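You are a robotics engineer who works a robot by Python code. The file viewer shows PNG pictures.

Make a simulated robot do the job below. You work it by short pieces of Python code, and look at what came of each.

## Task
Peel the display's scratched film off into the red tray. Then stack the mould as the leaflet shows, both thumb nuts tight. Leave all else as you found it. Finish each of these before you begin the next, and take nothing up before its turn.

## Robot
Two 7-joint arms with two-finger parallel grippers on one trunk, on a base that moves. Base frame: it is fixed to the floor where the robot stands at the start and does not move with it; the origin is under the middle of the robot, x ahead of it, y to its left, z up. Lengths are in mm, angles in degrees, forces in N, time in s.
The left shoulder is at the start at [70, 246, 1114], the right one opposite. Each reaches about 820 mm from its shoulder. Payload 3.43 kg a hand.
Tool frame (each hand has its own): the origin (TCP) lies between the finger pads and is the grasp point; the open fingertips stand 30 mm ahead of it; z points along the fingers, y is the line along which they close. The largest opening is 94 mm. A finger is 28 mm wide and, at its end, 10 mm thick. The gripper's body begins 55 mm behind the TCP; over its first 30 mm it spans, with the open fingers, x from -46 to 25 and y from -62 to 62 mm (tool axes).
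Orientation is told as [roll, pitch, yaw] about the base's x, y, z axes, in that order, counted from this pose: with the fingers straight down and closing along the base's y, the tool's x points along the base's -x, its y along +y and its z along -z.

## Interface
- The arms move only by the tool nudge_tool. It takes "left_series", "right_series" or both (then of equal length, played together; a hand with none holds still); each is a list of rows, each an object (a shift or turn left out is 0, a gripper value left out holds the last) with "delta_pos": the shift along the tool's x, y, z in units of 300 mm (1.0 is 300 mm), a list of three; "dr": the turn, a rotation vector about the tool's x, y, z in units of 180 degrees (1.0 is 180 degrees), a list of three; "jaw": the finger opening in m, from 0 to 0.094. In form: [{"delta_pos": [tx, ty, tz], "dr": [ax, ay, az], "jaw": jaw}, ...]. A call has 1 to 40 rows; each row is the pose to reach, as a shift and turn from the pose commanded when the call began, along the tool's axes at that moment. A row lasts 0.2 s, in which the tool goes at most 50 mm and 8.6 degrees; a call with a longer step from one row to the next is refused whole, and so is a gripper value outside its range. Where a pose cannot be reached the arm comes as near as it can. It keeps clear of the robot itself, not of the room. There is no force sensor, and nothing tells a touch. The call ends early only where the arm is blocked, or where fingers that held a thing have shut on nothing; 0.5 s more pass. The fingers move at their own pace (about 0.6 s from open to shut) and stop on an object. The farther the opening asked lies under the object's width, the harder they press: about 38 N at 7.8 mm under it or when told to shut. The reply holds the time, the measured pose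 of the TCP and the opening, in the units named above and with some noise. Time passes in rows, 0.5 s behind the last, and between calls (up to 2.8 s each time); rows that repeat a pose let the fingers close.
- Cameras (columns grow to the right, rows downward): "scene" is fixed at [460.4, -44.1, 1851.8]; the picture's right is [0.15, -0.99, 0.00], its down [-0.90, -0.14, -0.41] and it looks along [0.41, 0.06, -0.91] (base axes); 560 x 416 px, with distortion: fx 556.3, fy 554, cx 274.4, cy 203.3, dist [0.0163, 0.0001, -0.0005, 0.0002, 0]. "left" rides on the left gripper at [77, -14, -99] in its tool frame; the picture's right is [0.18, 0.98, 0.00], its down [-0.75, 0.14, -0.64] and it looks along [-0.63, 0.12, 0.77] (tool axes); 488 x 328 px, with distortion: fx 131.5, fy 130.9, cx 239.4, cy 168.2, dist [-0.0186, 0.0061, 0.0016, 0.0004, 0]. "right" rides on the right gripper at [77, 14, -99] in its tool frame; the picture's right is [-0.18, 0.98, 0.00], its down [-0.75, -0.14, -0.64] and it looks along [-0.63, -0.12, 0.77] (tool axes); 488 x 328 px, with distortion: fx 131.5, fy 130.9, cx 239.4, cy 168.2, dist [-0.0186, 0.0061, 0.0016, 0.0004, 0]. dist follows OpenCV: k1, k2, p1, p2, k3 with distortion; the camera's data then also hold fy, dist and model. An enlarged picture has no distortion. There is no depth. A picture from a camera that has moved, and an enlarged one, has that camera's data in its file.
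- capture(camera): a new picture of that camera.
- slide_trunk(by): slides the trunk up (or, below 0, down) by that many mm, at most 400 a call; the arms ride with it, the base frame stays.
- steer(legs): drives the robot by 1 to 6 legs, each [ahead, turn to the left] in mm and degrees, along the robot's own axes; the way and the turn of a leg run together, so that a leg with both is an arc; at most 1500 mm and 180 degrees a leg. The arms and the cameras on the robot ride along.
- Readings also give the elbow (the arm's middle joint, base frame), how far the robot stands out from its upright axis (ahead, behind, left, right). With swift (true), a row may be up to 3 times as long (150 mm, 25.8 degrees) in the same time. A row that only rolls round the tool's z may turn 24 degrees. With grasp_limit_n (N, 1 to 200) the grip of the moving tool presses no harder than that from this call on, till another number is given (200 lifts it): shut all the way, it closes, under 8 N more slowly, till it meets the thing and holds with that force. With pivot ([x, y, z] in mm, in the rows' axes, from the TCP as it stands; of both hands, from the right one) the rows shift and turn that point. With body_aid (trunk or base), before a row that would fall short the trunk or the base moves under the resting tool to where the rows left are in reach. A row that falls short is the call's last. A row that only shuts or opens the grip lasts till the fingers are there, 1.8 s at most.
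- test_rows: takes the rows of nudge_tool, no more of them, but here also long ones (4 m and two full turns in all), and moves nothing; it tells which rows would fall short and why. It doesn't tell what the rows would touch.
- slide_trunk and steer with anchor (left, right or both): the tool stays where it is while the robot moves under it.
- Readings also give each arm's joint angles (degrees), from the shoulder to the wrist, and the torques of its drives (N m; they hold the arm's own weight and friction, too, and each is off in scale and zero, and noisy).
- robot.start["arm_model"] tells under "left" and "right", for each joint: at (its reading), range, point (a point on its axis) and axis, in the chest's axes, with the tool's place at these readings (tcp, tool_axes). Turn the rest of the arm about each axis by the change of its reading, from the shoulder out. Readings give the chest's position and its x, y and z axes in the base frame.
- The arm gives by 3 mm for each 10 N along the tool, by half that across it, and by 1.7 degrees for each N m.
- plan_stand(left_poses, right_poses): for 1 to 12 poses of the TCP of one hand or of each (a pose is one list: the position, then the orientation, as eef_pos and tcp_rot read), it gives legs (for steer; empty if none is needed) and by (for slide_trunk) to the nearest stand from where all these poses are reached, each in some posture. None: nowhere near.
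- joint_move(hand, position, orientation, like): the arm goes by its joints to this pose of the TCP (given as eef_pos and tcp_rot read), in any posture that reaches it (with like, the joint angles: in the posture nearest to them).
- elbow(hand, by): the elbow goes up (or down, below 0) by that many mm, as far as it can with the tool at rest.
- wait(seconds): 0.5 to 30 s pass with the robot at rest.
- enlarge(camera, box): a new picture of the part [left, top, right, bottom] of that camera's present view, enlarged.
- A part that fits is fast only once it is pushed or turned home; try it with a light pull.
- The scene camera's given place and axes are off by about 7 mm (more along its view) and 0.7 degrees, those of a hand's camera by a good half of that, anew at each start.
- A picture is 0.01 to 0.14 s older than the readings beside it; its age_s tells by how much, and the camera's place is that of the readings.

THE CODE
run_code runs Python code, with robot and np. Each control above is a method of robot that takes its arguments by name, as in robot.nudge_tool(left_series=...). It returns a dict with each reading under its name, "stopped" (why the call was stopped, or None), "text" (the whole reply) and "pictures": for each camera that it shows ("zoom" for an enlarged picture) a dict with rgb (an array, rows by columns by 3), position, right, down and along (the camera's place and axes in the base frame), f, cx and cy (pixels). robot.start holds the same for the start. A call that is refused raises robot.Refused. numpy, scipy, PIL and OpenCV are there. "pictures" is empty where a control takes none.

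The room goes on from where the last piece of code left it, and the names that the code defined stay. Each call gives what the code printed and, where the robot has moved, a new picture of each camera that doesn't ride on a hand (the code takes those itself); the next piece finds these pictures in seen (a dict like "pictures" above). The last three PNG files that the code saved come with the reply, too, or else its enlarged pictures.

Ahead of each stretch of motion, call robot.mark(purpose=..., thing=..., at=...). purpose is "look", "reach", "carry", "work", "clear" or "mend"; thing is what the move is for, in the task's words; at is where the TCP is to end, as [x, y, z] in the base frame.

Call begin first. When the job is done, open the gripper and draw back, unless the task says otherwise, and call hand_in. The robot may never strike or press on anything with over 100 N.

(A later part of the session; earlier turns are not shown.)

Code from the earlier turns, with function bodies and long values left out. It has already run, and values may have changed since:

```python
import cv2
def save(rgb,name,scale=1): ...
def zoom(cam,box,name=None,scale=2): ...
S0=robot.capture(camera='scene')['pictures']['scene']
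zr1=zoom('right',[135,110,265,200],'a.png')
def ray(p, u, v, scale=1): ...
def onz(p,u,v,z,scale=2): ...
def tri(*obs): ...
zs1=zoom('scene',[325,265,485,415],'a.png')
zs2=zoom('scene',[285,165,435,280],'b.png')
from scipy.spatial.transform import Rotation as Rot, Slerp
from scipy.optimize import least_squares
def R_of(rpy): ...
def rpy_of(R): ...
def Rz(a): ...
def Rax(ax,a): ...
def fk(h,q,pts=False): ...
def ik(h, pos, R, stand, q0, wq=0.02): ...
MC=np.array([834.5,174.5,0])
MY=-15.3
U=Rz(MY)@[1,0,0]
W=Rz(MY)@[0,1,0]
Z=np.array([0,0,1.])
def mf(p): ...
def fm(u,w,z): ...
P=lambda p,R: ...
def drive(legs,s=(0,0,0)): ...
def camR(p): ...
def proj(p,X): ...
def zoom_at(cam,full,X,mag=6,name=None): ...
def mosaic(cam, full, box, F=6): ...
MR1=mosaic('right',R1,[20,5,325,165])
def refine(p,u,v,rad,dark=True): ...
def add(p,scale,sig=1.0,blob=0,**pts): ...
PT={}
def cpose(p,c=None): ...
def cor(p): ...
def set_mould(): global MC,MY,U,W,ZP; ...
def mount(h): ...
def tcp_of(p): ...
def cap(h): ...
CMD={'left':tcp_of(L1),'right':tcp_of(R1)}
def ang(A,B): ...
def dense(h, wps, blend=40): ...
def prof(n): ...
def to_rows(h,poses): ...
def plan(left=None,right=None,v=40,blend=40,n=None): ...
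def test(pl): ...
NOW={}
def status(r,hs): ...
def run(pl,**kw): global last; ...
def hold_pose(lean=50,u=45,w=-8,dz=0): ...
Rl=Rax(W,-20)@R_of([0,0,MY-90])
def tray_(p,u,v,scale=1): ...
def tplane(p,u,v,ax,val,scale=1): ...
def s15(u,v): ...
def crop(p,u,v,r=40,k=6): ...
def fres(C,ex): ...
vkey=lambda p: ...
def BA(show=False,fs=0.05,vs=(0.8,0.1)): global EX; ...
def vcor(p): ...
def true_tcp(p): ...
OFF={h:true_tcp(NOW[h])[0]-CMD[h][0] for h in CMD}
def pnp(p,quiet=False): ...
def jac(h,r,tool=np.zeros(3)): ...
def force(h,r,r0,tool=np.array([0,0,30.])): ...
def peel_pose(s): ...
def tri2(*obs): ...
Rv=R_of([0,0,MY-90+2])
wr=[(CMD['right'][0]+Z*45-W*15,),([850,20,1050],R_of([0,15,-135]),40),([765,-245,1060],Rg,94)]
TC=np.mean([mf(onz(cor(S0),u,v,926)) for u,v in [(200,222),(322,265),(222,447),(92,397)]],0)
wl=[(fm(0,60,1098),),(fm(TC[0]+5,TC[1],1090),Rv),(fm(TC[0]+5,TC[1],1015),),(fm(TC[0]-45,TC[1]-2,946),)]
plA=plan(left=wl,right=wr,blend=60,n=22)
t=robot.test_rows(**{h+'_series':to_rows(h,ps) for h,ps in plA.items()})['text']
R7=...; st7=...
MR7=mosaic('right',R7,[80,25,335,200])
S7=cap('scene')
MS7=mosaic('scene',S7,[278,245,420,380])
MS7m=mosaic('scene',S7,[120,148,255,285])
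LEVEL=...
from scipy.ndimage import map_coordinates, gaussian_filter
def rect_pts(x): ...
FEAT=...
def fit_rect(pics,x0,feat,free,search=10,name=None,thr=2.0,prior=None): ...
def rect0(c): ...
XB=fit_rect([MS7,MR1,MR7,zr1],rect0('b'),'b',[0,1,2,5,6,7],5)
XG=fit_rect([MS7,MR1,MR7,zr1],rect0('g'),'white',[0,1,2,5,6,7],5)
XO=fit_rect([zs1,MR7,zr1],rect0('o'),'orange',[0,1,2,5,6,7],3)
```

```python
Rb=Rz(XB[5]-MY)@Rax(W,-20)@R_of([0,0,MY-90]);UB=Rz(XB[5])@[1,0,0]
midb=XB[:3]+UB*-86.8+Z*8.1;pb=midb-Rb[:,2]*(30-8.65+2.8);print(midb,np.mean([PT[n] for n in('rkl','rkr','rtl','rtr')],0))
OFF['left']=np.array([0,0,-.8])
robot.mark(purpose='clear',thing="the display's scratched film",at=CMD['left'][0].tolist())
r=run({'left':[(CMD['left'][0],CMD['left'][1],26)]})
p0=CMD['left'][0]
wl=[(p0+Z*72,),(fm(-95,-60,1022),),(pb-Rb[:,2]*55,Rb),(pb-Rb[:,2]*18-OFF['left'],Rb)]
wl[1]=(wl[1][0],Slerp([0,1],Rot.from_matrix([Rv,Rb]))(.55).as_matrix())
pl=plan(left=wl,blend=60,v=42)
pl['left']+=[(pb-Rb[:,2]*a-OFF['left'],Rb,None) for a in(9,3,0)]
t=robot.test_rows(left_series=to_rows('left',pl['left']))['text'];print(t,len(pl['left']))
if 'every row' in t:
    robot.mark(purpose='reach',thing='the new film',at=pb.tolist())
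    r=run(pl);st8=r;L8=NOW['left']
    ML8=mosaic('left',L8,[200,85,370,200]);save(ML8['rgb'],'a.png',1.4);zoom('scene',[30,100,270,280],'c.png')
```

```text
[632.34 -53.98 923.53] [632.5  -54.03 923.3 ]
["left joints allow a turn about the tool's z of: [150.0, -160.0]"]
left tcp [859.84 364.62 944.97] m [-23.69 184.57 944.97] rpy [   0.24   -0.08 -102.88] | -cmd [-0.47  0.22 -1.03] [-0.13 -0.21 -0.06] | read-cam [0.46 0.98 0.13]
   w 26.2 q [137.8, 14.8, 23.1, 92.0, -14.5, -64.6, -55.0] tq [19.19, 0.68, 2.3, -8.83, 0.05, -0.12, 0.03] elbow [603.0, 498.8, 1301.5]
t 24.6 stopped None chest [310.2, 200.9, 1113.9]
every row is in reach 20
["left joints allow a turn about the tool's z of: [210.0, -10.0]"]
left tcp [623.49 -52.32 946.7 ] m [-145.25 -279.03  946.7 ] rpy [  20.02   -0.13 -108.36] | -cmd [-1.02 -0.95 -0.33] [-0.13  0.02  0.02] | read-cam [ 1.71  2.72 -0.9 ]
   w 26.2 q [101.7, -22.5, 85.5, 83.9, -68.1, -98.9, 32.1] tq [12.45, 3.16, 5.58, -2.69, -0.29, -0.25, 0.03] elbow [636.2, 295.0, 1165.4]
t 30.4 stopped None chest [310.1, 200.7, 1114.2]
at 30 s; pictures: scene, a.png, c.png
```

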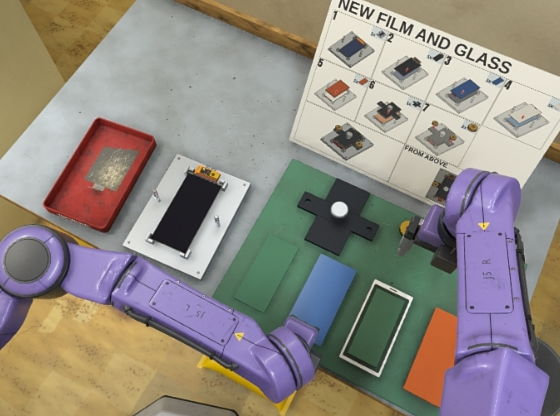

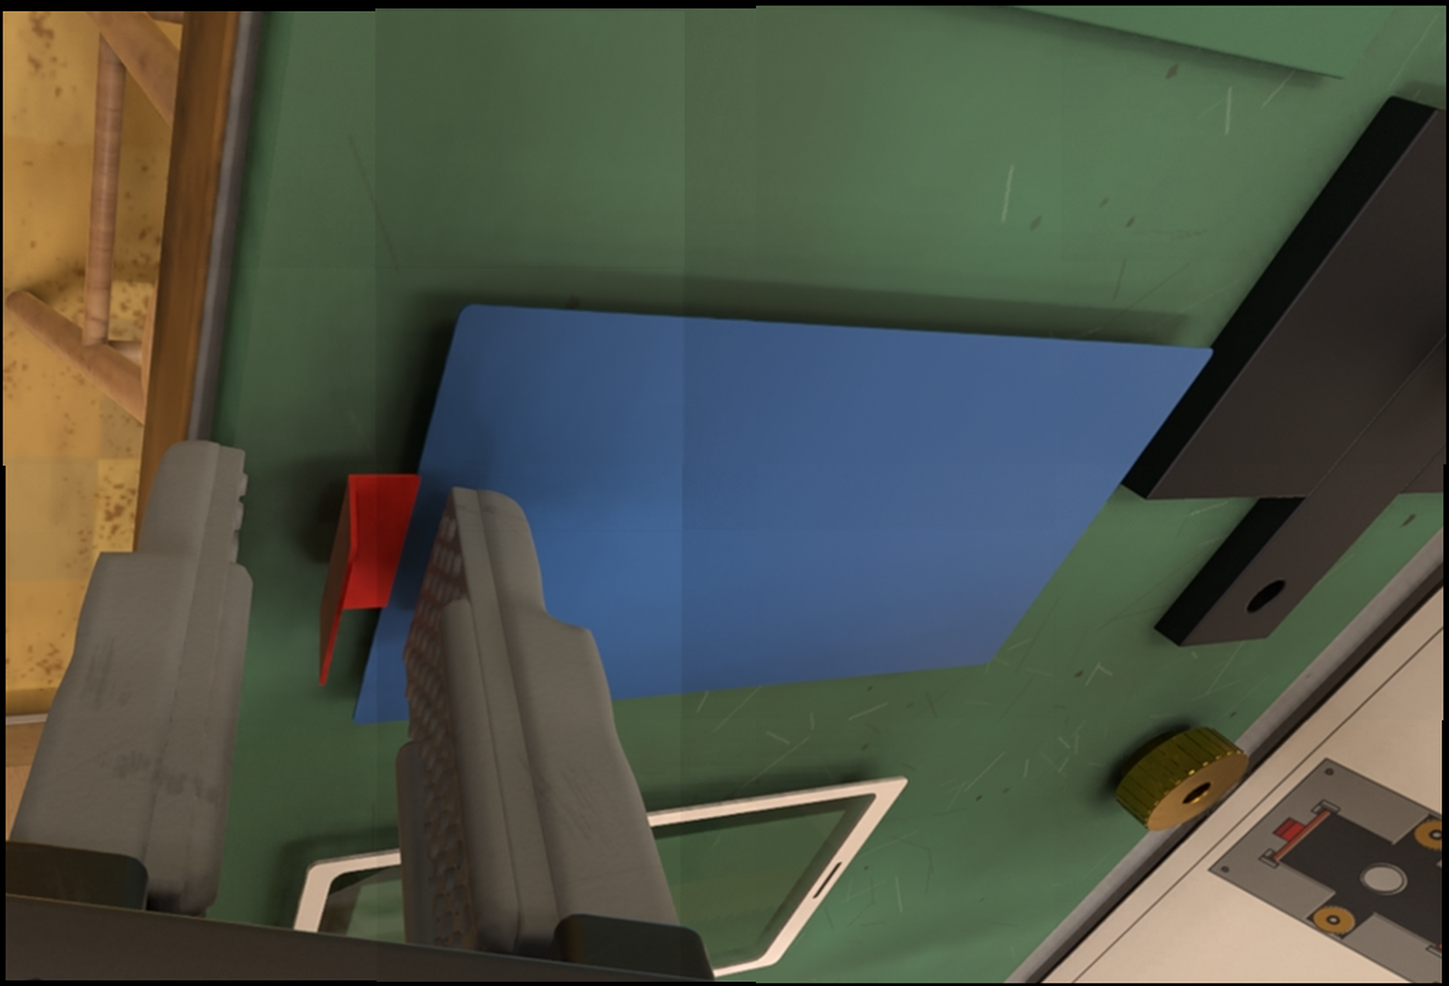

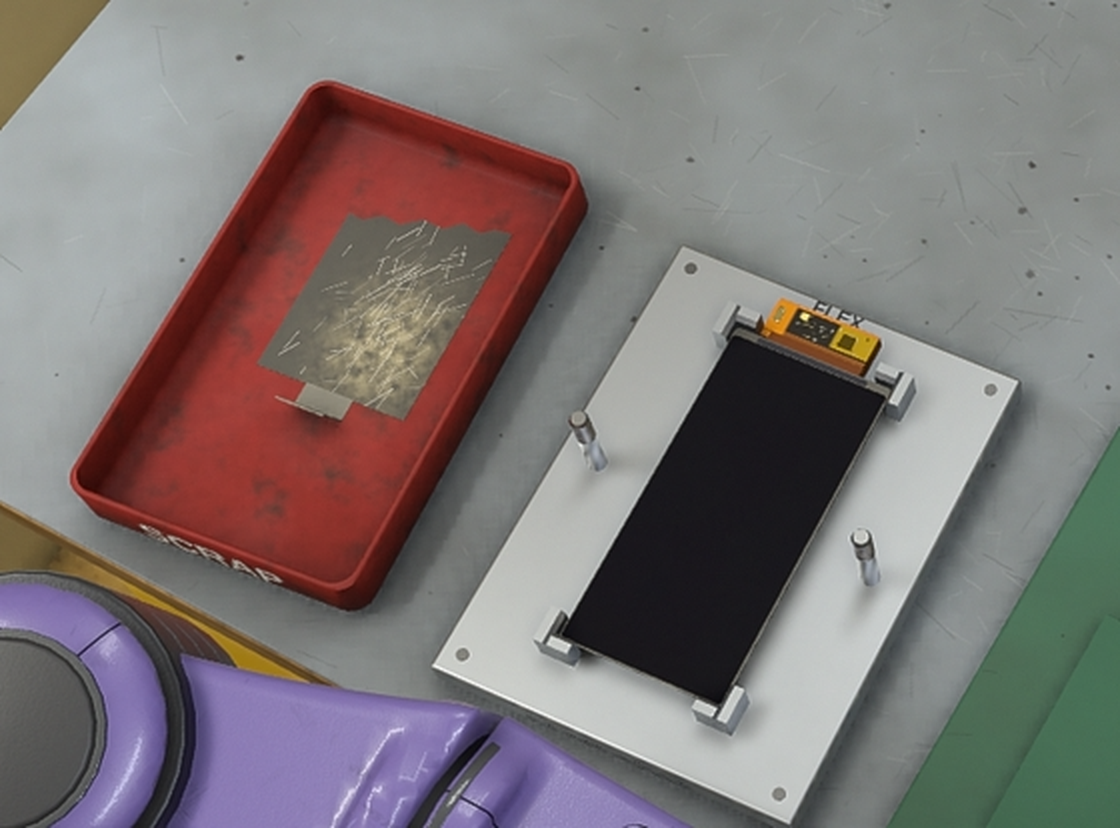

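```python
add(ML8,1.4,1,bnl=(464,304),bfl=(1215,349),bfr=(989,664),bnr=(353,724),gfl=(910,776),slot=(828,880),nut1=(1196,793),hr=(1266,596),rbl=(420,475),rbr=(388,607))
t8,Rt8=pnp(ML8)
print('tab mid in tool',Rt8.T@(midb-t8))
q=vcor(ML8);WB=np.cross(Z,UB)
for n,(u,v),w in [('knee l',(351,475),11),('top l',(354,548),11),('top r',(323,686),-11)]:
    o,d=ray(q,u,v,1.4);X=o+d*((XB[:3]-o)@WB+w)/(d@WB);print(n,(X-XB[:3])@UB,X[2],Rt8.T@(X-t8))
if abs((Rt8.T@(midb-t8))[1])<1.5:
    robot.mark(purpose='carry',thing='the new film onto the display',at=fm(-95,0,958).tolist())
    p0,R0_=CMD['left']
    r=run({'left':[(p0,R0_,0)]+[(p0+Z*a,R0_,None) for a in(3,10,22,36,48,55)]});st9=r;L9=NOW['left']
    ML9=mosaic('left',L9,[200,85,370,200]);save(ML9['rgb'],'a.png',1.4);zoom('scene',[240,220,420,380],'c.png');zoom('right',[60,90,260,250],'b.png')
```

```text
left 10 rms 0.77 true [623.49 -51.31 945.95] [-145.51 -278.05  945.95] [  19.98   -0.23 -108.48] true-cmd [-1.02  0.06 -1.08] [-0.22  0.09 -0.1 ]
tab mid in tool [ 0.37  1.03 24.22]
knee l -84.0596775179632 915.3020759811864 [11.41  0.79 32.85]
top l -90.12801116603325 932.6361563320198 [11.33  1.01 14.48]
top r -89.87578705112685 932.4889865111456 [-10.67   1.2   14.81]
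["left joints allow a turn about the tool's z of: [210.0, -20.0]"]
left tcp [ 625.83  -51.19 1002.65] m [-143.28 -277.33 1002.65] rpy [  20.03   -0.09 -108.42] | -cmd [1.32 0.18 0.62] [-0.1  -0.   -0.04] | read-cam [-0.03 -0.81 -0.65]
   w 0.4 q [107.3, -21.7, 91.1, 82.6, -60.8, -104.1, 31.7] tq [13.28, 3.38, 5.51, -3.91, -0.18, -0.26, -0.06] elbow [630.4, 300.8, 1190.0]
t 32.5 stopped None chest [310.1, 200.7, 1113.9]
at 33 s; pictures: scene, a.png, c.png, b.png
```

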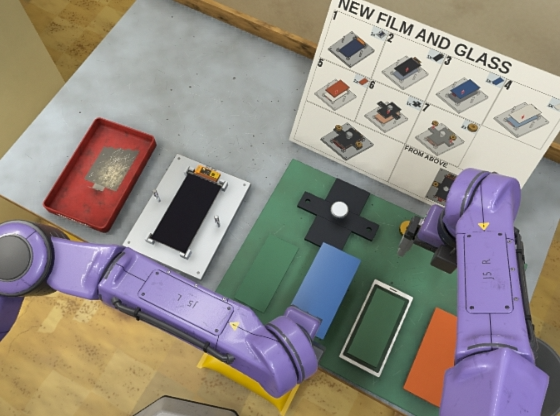

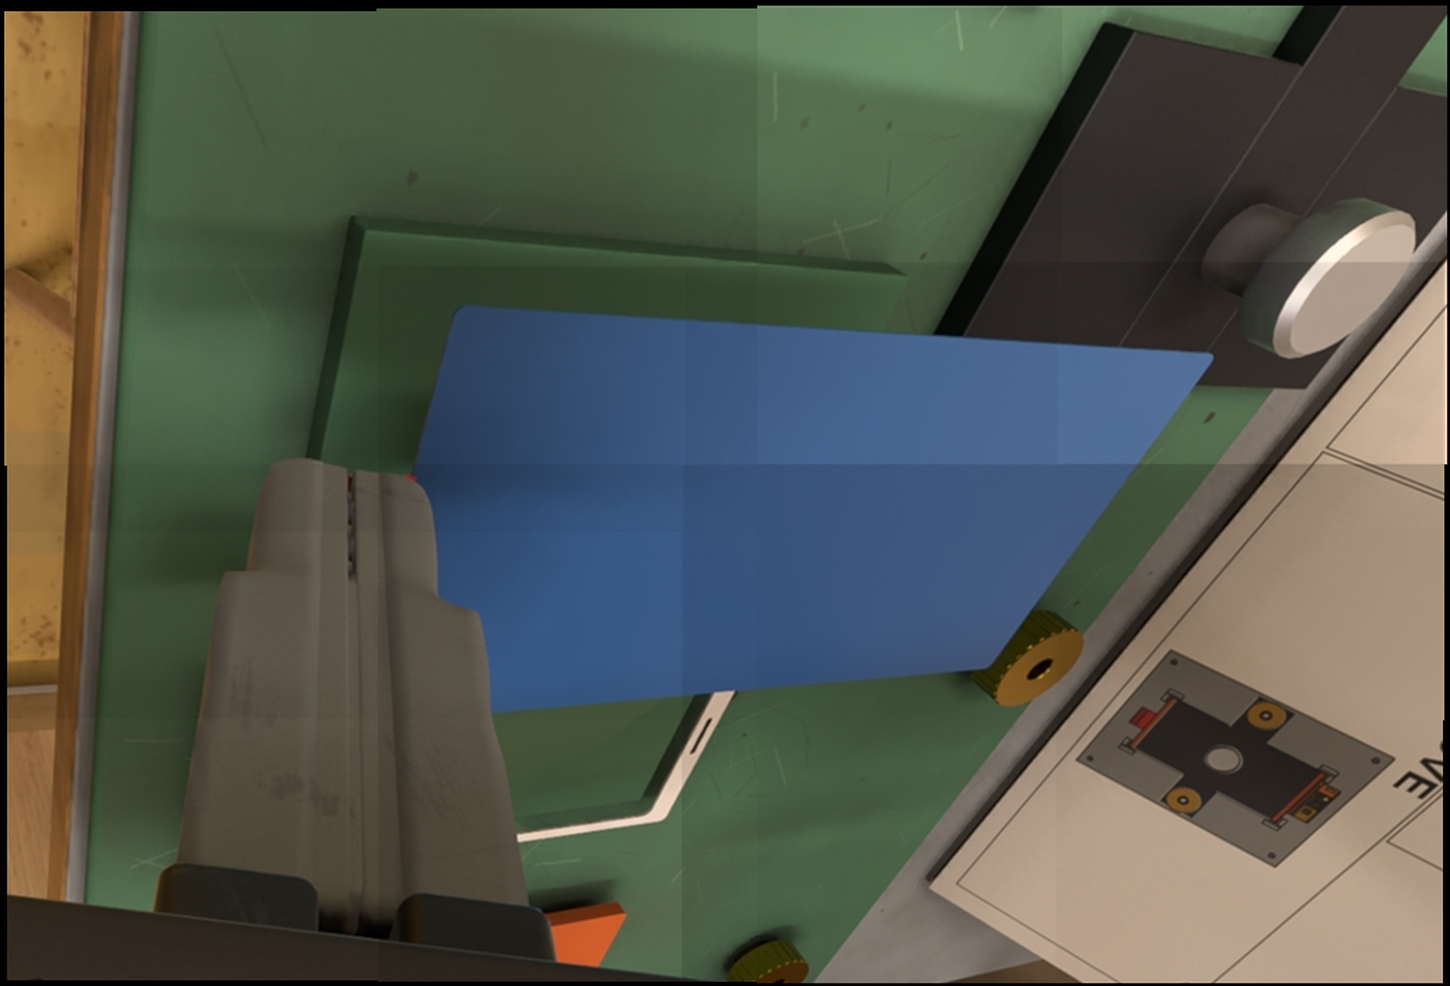

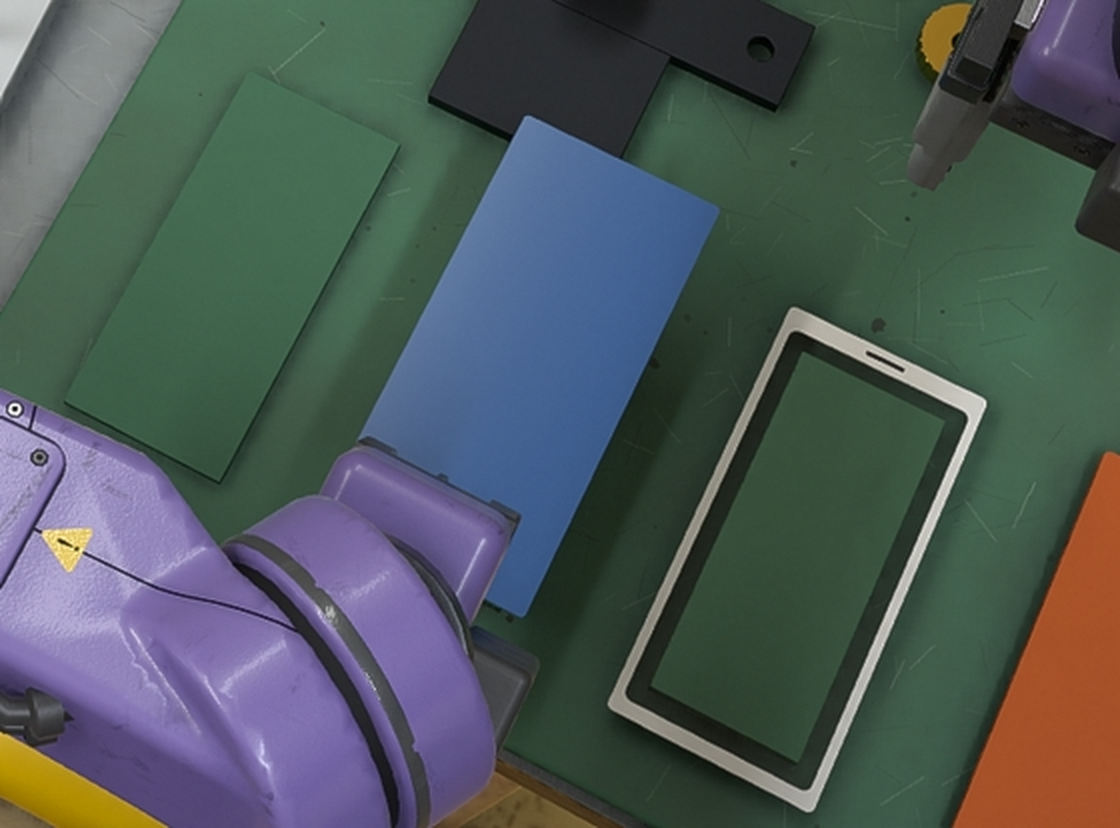

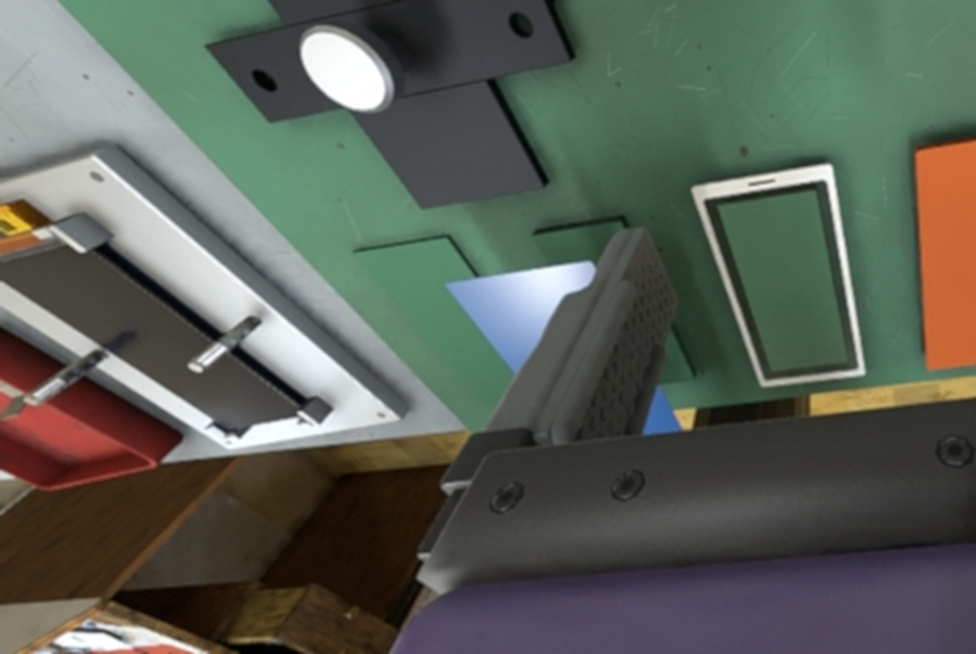

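```python
S9=cap('scene');MS9=mosaic('scene',S9,[280,235,375,345])
add(ML9,1.4,1,nut1=(1039,668),slot=(701,736),gfr=(663,821),pnl=(1134,31),sp2=(1210,417))
t9,Rt9=pnp(ML9)
x0=XB.copy();x0[:3]+=t9-t8
Xa=fit_rect([ML9],x0,'b',[0,1,2,3,4,5],8)
Xa=fit_rect([ML9,MS9],x0,'b',[0,1,2,3,4,5],8)
def inhand(x,t,R): return R.T@(x[:3]-t),R.T@Rot.from_euler('xyz',x[3:6],degrees=True).as_matrix()
def tool_for(ih,c,Ro): R=Ro@ih[1].T;return np.array(c)-R@ih[0],R
IH=inhand(Xa,t9,Rt9);print(IH[0],inhand(XB,t8,Rt8)[0])
pt,Rt=tool_for(IH,fm(-.2,-.1,926.2),Rz(MY));print(mf(pt),rpy_of(Rt))
Rh_=Slerp([0,1],Rot.from_matrix([CMD['left'][1],Rt]))
pl=plan(left=[(pt+Z*50,Rt),(pt+Z*7-OFF['left'],Rt)],blend=36,v=32)
print([mf(p).round(0).tolist() for p,_,_ in pl['left']])
t=robot.test_rows(left_series=to_rows('left',pl['left']))['text'];print(t)
if 'every row' in t and ang(Rt,Rl)<1.5:
    r=run(pl);st10=r;L10=NOW['left']
    ML10=mosaic('left',L10,[205,65,370,195]);save(ML10['rgb'],'a.png',1.4)
    MS10=mosaic('scene',cap('scene'),[130,148,255,280]);save(MS10['rgb'],'b.png',1.4)
```

```text
left 5 rms 0.97 true [ 624.53  -50.59 1001.99] [-144.68 -277.09 1001.99] [  19.95   -0.23 -108.43] true-cmd [ 0.03  0.78 -0.04] [-0.2   0.12 -0.05]
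rect [714.63 -80.8  971.7    0.09  -0.53 -18.35 148.07  70.13] m [ -49.85 -283.18  971.7 ] n [[40, 32, 20, 10]] mad 0.01 sd [0.21 0.2  0.24 0.15 0.09 0.06]
rect [715.03 -80.88 971.76   0.09  -0.36 -18.42 148.07  70.13] m [ -49.45 -283.16  971.76] n [[40, 33, 20, 8], [35, 40, 20, 7]] mad 0.23 sd [0.07 0.04 0.07 0.09 0.07 0.04]
[-0.   79.38 60.98] [ 0.55 79.84 61.5 ]
[-95.44   0.09 957.03] [  19.6    -0.32 -104.87]
[[-143.0, -272.0, 1002.0], [-140.0, -255.0, 1002.0], [-136.0, -228.0, 1003.0], [-130.0, -196.0, 1003.0], [-125.0, -165.0, 1004.0], [-119.0, -134.0, 1005.0], [-114.0, -102.0, 1005.0], [-108.0, -71.0, 1006.0], [-102.0, -40.0, 1006.0], [-97.0, -10.0, 1006.0], [-95.0, 0.0, 988.0], [-95.0, 0.0, 971.0], [-95.0, 0.0, 965.0]]
every row is in reach
["left joints allow a turn about the tool's z of: [200.0, -160.0]"]
left tcp [744.77 203.93 965.87] m [-93.72  -0.24 965.87] rpy [  19.74   -0.58 -104.91] | -cmd [ 1.58 -0.76  1.04] [-0.29 -0.08 -0.05] | read-cam [-0.37  1.37 -1.27]
   w 0.4 q [97.2, 31.2, 88.4, 119.4, -71.6, -100.7, 17.9] tq [15.58, 1.13, 5.32, -1.59, -0.29, -0.06, -0.02] elbow [656.8, 557.9, 1143.3]
t 35.5 stopped None chest [309.7, 201.4, 1114.7]
at 36 s; pictures: scene, a.png, b.png
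```

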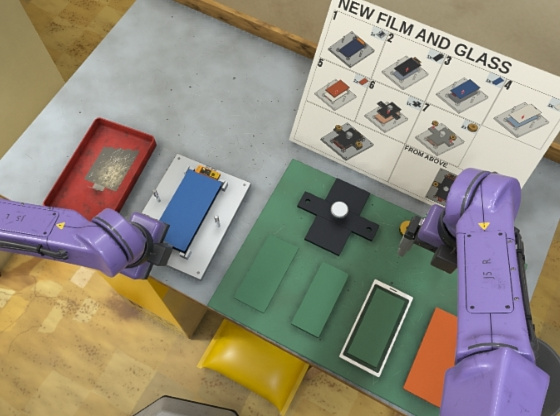

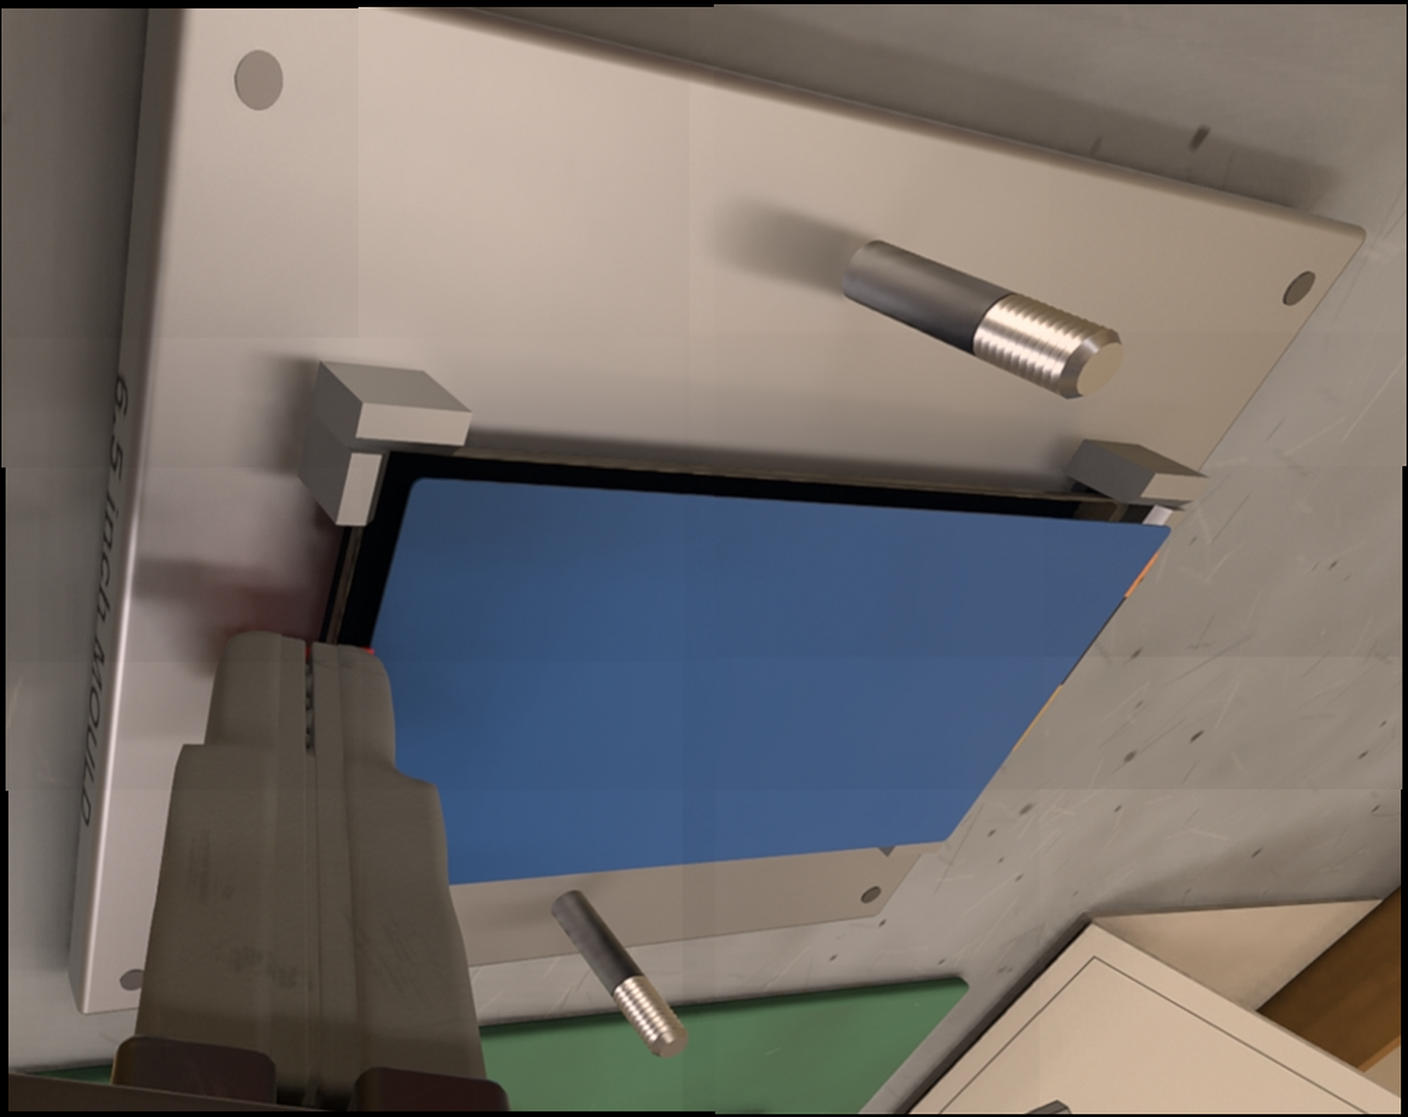

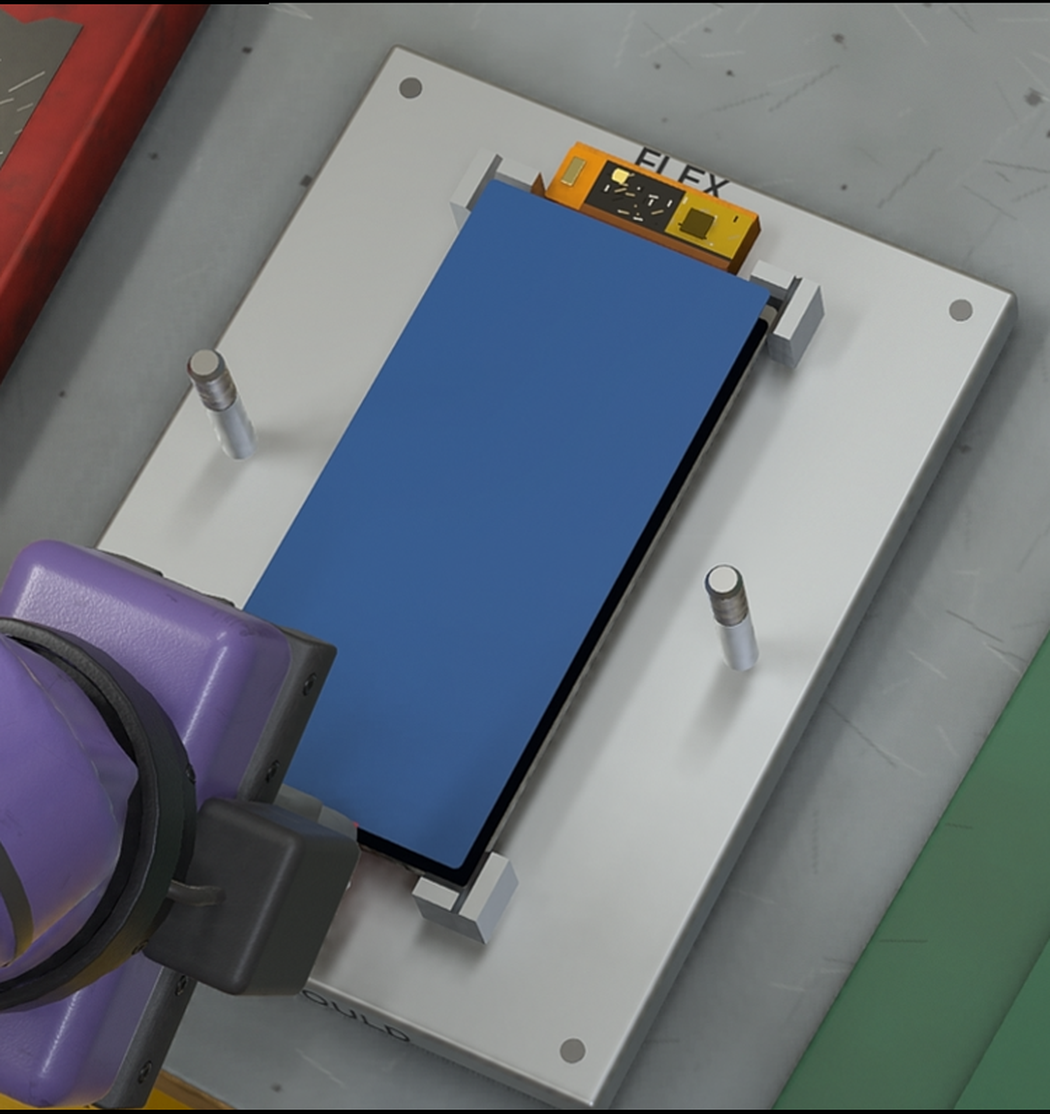

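```python
add(ML10,1.4,blob=28,dnl=(259,80));add(ML10,1.4,blob=18,dfl=(1299,288));add(ML10,1.4,blob=11,dfr=(871,894))
add(ML10,1.4,1,sl=(1099,368),sr=(671,1045),Ano=(362,403),Afo=(472,411),Afi=(465,445),Ani=(356,438),Aei=(366,525),Aeo=(337,524))
t10,Rt10=pnp(ML10)
def rect_from(ih,t,R,dims): return np.r_[t+R@ih[0],Rot.from_matrix(R@ih[1]).as_euler('xyz',degrees=True),dims]
x0=rect_from(IH,t10,Rt10,XB[6:]);print(x0,mf(x0[:3]),MY)
Xa=fit_rect([ML10],x0,'blue',[0,1,2,3,4,5],6)
Xa=fit_rect([ML10,MS10],x0,'blue',[0,1,2,3,4,5],6)
```

```text
left 11 rms 0.61 true [743.73 205.06 964.87] [-95.01   0.58 964.87] [  19.7    -0.58 -104.91] true-cmd [0.54 0.37 0.04] [-0.28 -0.04 -0.04]
[835.74 180.25 934.22  -0.26  -0.11 -14.9  148.07  70.13] [  0.28   0.19 934.22] -14.856336464900368
rect [835.28 180.29 934.2   -0.36  -0.24 -14.83 148.07  70.13] m [ -0.17   0.11 934.2 ] n [[40, 34, 20, 7]] mad 0.02 sd [0.24 0.22 0.29 0.19 0.1  0.06]
rect [835.44 180.17 934.05  -0.5   -0.28 -14.84 148.07  70.13] m [  0.01   0.04 934.05] n [[40, 34, 20, 7], [32, 40, 20, 7]] mad 0.23 sd [0.06 0.03 0.05 0.08 0.05 0.04]
at 36 s; pictures: none, as the robot has not moved
```

```python
p0,R0_=CMD['left'];R1_=Rax(U,0.3)@R0_;p1=p0-Z*7.9-W*0.25-U*0.2
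r=run({'left':[(p0+(p1-p0)*a,R1_,None) for a in(.35,.7,.92,1)]})
robot.mark(purpose='clear',thing='the new film',at=fm(-40,230,1020).tolist())
r=run({'left':[(p1,R1_,16)]});st11=r
ML11=mosaic('left',NOW['left'],[205,65,370,195]);save(ML11['rgb'],'a.png',1.4)
MS11=mosaic('scene',cap('scene'),[130,148,255,280]);save(MS11['rgb'],'b.png',1.4)
x0=np.r_[fm(0,0,926),0,0,MY,XB[6:]]
Xa=fit_rect([MS11],x0,'blue',[0,1,5],6)
```

```text
["left joints allow a turn about the tool's z of: [200.0, -160.0]"]
left tcp [742.58 204.71 956.84] m [-96.04  -0.06 956.84] rpy [  19.6    -0.05 -104.84] | -cmd [-0.36  0.2  -0.09] [-0.03  0.    0.03] | read-cam [ 1.52 -0.21  1.46]
   w 0.4 q [95.7, 30.8, 88.5, 119.4, -72.7, -101.4, 18.5] tq [15.02, 0.84, 4.93, -0.84, -0.18, -0.02, -0.04] elbow [657.9, 554.4, 1140.7]
t 36.6 stopped None chest [309.6, 201.4, 1114.8]
["left joints allow a turn about the tool's z of: [200.0, -160.0]"]
left tcp [742.66 204.58 956.45] m [-95.93  -0.16 956.45] rpy [  19.59   -0.07 -104.83] | -cmd [-0.28  0.08 -0.47] [-0.05  0.02  0.03] | read-cam [ 1.54 -0.18  1.55]
   w 16.0 q [95.7, 30.8, 88.4, 119.4, -72.8, -101.3, 18.5] tq [16.6, 0.39, 5.39, -1.84, -0.19, -0.17, 0.0] elbow [658.3, 557.0, 1140.1]
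t 37.2 stopped None chest [309.7, 201.3, 1114.8]
rect [834.82 179.93 926.     0.     0.   -14.84 148.07  70.13] m [ -0.53  -0.36 926.  ] n [[32, 40, 19, 7]] mad 0.23 sd [0.11 0.05 0.06]
at 37 s; pictures: scene, a.png, b.png
```

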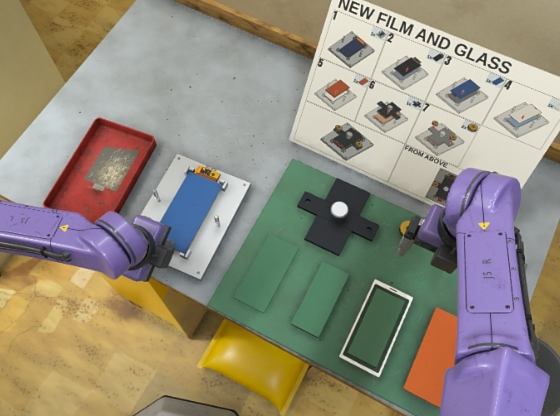

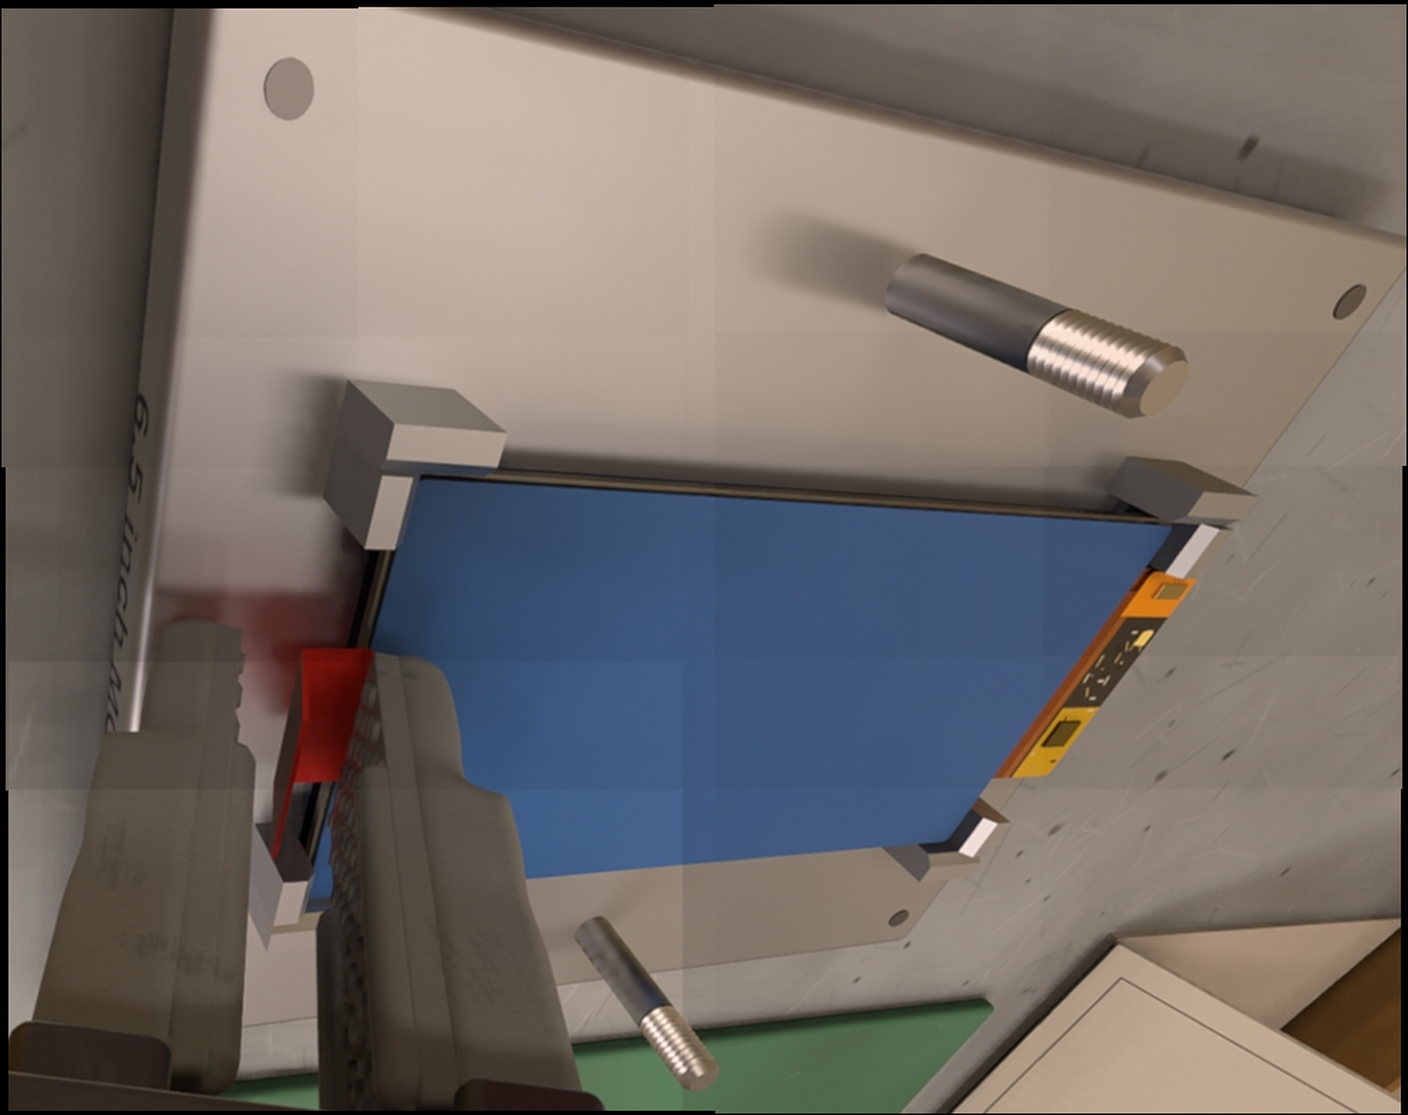

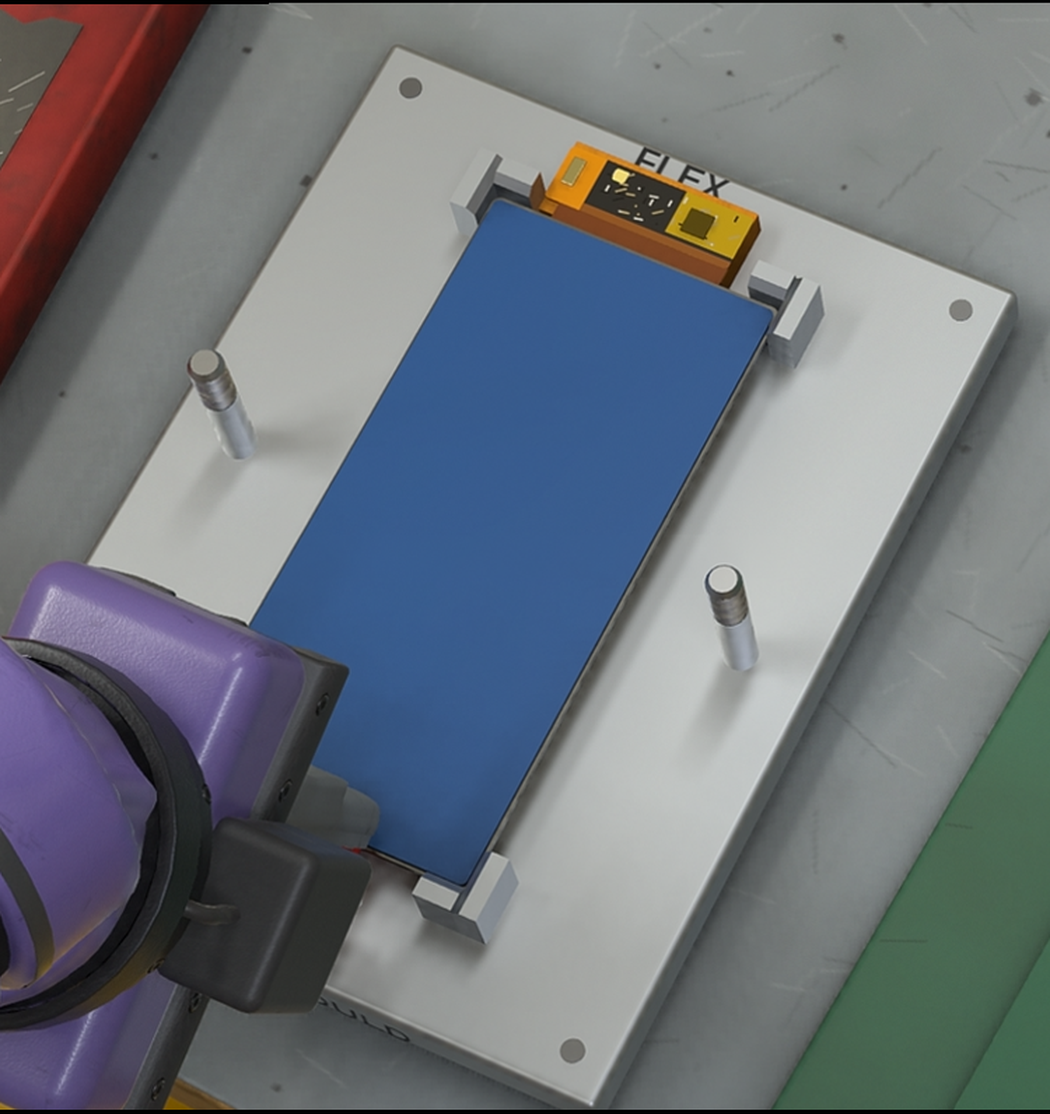

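```python
Rg=R_of([0,0,XG[5]-180]);pgl=np.r_[XG[:2],942.8];OFF['right']=np.array([.8,.4,-.3])
Rpark=Rax(U,-25)@R_of([0,0,MY-90]);print(mf(MC+Rpark[:,2]))
p0,R0_=CMD['left']
wl=[(p0-R0_[:,2]*60,R0_,16),(fm(-30,230,1010),Rpark,94)]
wr=[(pgl+Z*55,Rg,88),(pgl+Z*8-OFF['right'],Rg,88)]
pl=plan(left=wl,right=wr,blend=50,v=35)
pl['right']+=[(pgl+Z*a-OFF['right'],Rg,None) for a in(3,0)];pl['left']=plan(left=wl,blend=50,n=len(pl['right']))['left']
t=robot.test_rows(**{h+'_series':to_rows(h,ps) for h,ps in pl.items()})['text'];print(t,len(pl['left']))
if 'every row' in t:
    robot.mark(purpose='reach',thing='the glass',at=pgl.tolist())
    r=run(pl);st12=r;R12=NOW['right'];L12=NOW['left']
    MR12=mosaic('right',R12,[120,10,330,200]);save(MR12['rgb'],'a.png',1.2)
    save(L12['rgb'],'b.png',2)
```

```text
[-0.   -0.42 -0.91]
right hand would fall short: row 8 (row 8: joint 1, 5 at its end (1 is at the shoulder); short by 17.0 mm and 0.0 degrees; another posture of the arm reaches the last pose; with body_aid the robot looks for a place from which the rows are in reach) 14
at 37 s; pictures: scene
```

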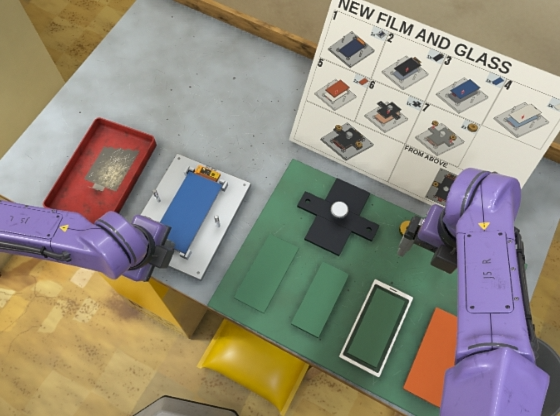

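```python
por=np.r_[XO[:2],945];Rm=R_of([0,0,MY-180])
def tst(pl): 
    t=robot.test_rows(**{h+'_series':to_rows(h,ps) for h,ps in pl.items()})['text'];print(t);return 'every row' in t
for wr in ([(pgl+Z*30+U*5,Rg,88),(pgl+Z*8-OFF['right'],Rg,88)],[(pgl+[45,-35,45],Rg,88),(pgl+Z*22,Rg,88),(pgl+Z*8-OFF['right'],Rg,88)]):
    pl=plan(left=wl,right=wr,blend=30,v=35)
    pl['right']+=[(pgl+Z*a-OFF['right'],Rg,None) for a in(3,0)];pl['left']=plan(left=wl,blend=50,n=len(pl['right']))['left']
    tst(pl)
    ext=[(pgl+Z*30,Rg,None),(fm(0,-140,1002),Rm,None),(fm(0,0,1002),Rm,None),(fm(0,0,956),Rm,None),(fm(0,0,1002),Rm,None),(fm(0,-140,1002),Rm,None),(por+Z*30,Rg,None),(por,Rg,None),(por+Z*30,Rg,None),(fm(0,-140,1002),Rm,None),(fm(0,0,1002),Rm,None)]
    tst({'right':pl['right']+ext,'left':pl['left']+[pl['left'][-1]]*len(ext)})
for zc in (1114,1214):
    q=np.array(st7['right_joint angles'])
    for p,R,_ in [(pgl,Rg,0)]+ext:
        q,e=ik('right',p,R,[310,201,-2.3,zc],q);print(zc,p.round(0),q.round(0),round(e,1))
```

```text
every row is in reach
every row is in reach
every row is in reach
every row is in reach
1114 [ 682. -181.  943.] [170.  25. -14. 126. 134.  49.   9.] 0.0
1114 [ 682. -181.  973.] [170.   9. -19. 125. 159.  50. -11.] 0.0
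1114 [ 800.   45. 1002.] [156.  -7.  13. 100. 164.  64.   9.] 0.0
1114 [ 835.  180. 1002.] [145. -20.  20.  78. 164.  74.  17.] 0.0
1114 [835. 180. 956.] [140. -20.  20.  79. 164.  67.  21.] 0.0
1114 [ 835.  180. 1002.] [145. -19.  21.  78. 162.  74.  19.] 0.0
1114 [ 800.   45. 1002.] [155.  -5.  14. 100. 161.  64.  11.] 0.0
1114 [ 648. -287.  975.] [170.  14. -36. 119. 158.  52. -30.] 0.0
1114 [ 648. -287.  945.] [166.  17. -35. 120. 159.  46. -27.] 0.0
1114 [ 648. -287.  975.] [170.  14. -36. 119. 158.  52. -30.] 0.0
1114 [ 800.   45. 1002.] [156.  -7.  13. 100. 164.  64.   9.] 0.0
1114 [ 835.  180. 1002.] [145. -20.  20.  78. 164.  74.  17.] 0.0
1214 [ 682. -181.  943.] [152.  32. -11. 124. 123.  34.  26.] 0.0
1214 [ 682. -181.  973.] [158.  32. -12. 125. 124.  39.  22.] 0.0
1214 [ 800.   45. 1002.] [139.   6.  22. 102. 138.  51.  34.] 0.0
1214 [ 835.  180. 1002.] [129. -11.  31.  79. 141.  62.  37.] 0.0
1214 [835. 180. 956.] [123. -12.  29.  78. 141.  57.  39.] 0.0
1214 [ 835.  180. 1002.] [129. -11.  31.  79. 141.  62.  37.] 0.0
1214 [ 800.   45. 1002.] [139.   6.  22. 102. 139.  51.  33.] 0.0
1214 [ 648. -287.  975.] [165.  35. -31. 119. 133.  40.  -3.] 0.0
1214 [ 648. -287.  945.] [159.  37. -29. 118. 132.  35.  -0.] 0.0
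1214 [ 648. -287.  975.] [165.  35. -31. 119. 133.  40.  -3.] 0.0
1214 [ 800.   45. 1002.] [142.  -2.  16. 102. 154.  48.  24.] 0.0
1214 [ 835.  180. 1002.] [132. -17.  23.  79. 156.  60.  30.] 0.0
at 37 s; pictures: scene
```

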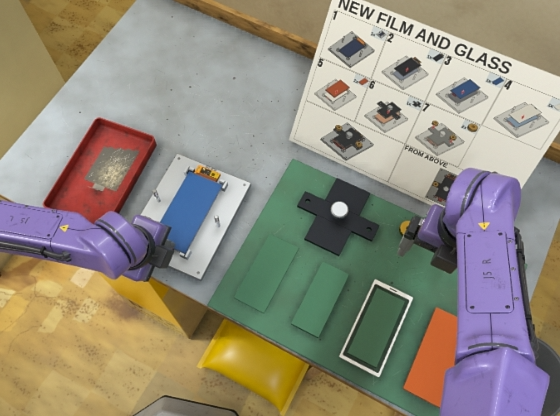

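```python
robot.mark(purpose='clear',thing='the new film',at=(CMD['left'][0]+Z*85).tolist())
r=robot.slide_trunk(by=85,anchor='right');last=r
CMD['left']=(CMD['left'][0]+Z*85,CMD['left'][1]);status(r,['left','right'])
```

```text
left tcp [ 743.94  204.35 1041.38] m [ -94.63   -0.05 1041.38] rpy [  19.55   -0.11 -104.8 ] | -cmd [ 1.   -0.16 -0.55] [-0.08  0.07  0.07] | read-cam [ 0.26  1.05 -1.08]
   w 16.0 q [96.1, 30.8, 88.3, 119.3, -72.5, -101.1, 18.3] tq [16.45, 0.53, 5.57, -1.3, -0.18, -0.2, 0.03] elbow [655.5, 557.8, 1226.2]
right tcp [ 768.09 -244.74 1057.87] m [  43.86 -427.94 1057.87] rpy [ -0.25  -0.23 161.82] | -cmd [ 3.09  0.26 -2.13] [0.31 0.14 0.12] | read-cam [0.31 0.04 1.03]
   w 93.1 q [159.2, 35.3, -5.8, 100.0, 125.2, 68.0, -1.6] tq [12.11, -6.94, 4.5, -4.65, 0.01, 0.11, -0.11] elbow [471.5, -223.0, 1407.5]
t 39.1 stopped None chest [309.6, 200.2, 1198.7]
at 39 s; pictures: scene
```

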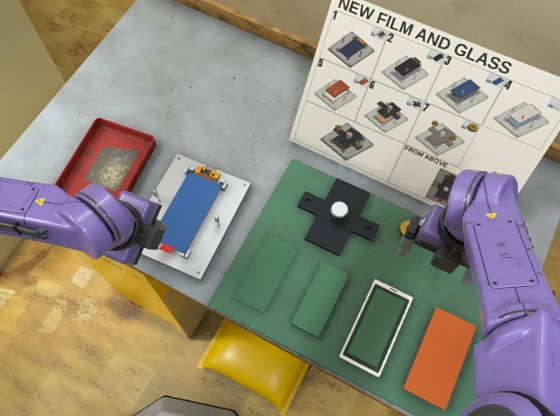

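```python
OFF['right']=np.array([2.0,.5,-1.2])
wl=[(fm(-30,230,1010),Rpark,94)]
wr=[(pgl+Z*45,Rg,88),(pgl+Z*8-OFF['right'],Rg,88)]
pl=plan(left=wl,right=wr,blend=40,v=40)
pl['right']+=[(pgl+Z*a-OFF['right'],Rg,None) for a in(3,0)];pl['left']=plan(left=wl,n=len(pl['right']))['left']
if tst(pl):
    robot.mark(purpose='reach',thing='the glass',at=pgl.tolist())
    r=run(pl);st12=r;R12=NOW['right'];L12=NOW['left']
    MR12=mosaic('right',R12,[120,10,330,200]);save(MR12['rgb'],'a.png',1.2)
    save(L12['rgb'],'b.png',2)
    print(proj(cor(L12),np.array([PT[n] for n in('dfl','dfr','dnl','dnr','sl','sr')])))
```

```text
every row is in reach
["left joints allow a turn about the tool's z of: [150.0, -280.0]", "right joints allow a turn about the tool's z of: [170.0, -200.0]"]
left tcp [ 865.66  410.56 1009.09] m [ -29.86  230.47 1009.09] rpy [  -0.13  -25.05 -104.59] | -cmd [ 0.26  0.42 -0.91] [-0.01  0.13  0.21] | read-cam [-0.36  1.04 -0.69]
   w 92.2 q [81.4, 53.6, 98.6, 85.7, -40.7, -100.1, -41.2] tq [19.06, 1.8, 5.78, -0.02, 0.29, 0.13, -0.05] elbow [591.2, 651.5, 1175.8]
right tcp [ 681.57 -180.1   942.38] m [ -56.34 -387.64  942.38] rpy [ -0.02  -0.13 161.76] | -cmd [ 1.99  1.27 -1.62] [0.06 0.12 0.12] | read-cam [1.93 1.4  0.52]
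   w 87.0 q [155.0, 33.4, -10.5, 124.1, 120.1, 37.7, 25.9] tq [10.16, -5.78, 3.25, -2.6, 0.01, -0.06, -0.05] elbow [490.7, -216.9, 1406.1]
t 41.8 stopped None chest [310.4, 200.7, 1200.3]
[[280.1  166.81]
 [261.93 183.6 ]
 [203.2  154.77]
 [206.41 175.92]
 [241.11 177.76]
 [233.98 190.99]]
at 42 s; pictures: scene, a.png, b.png
```

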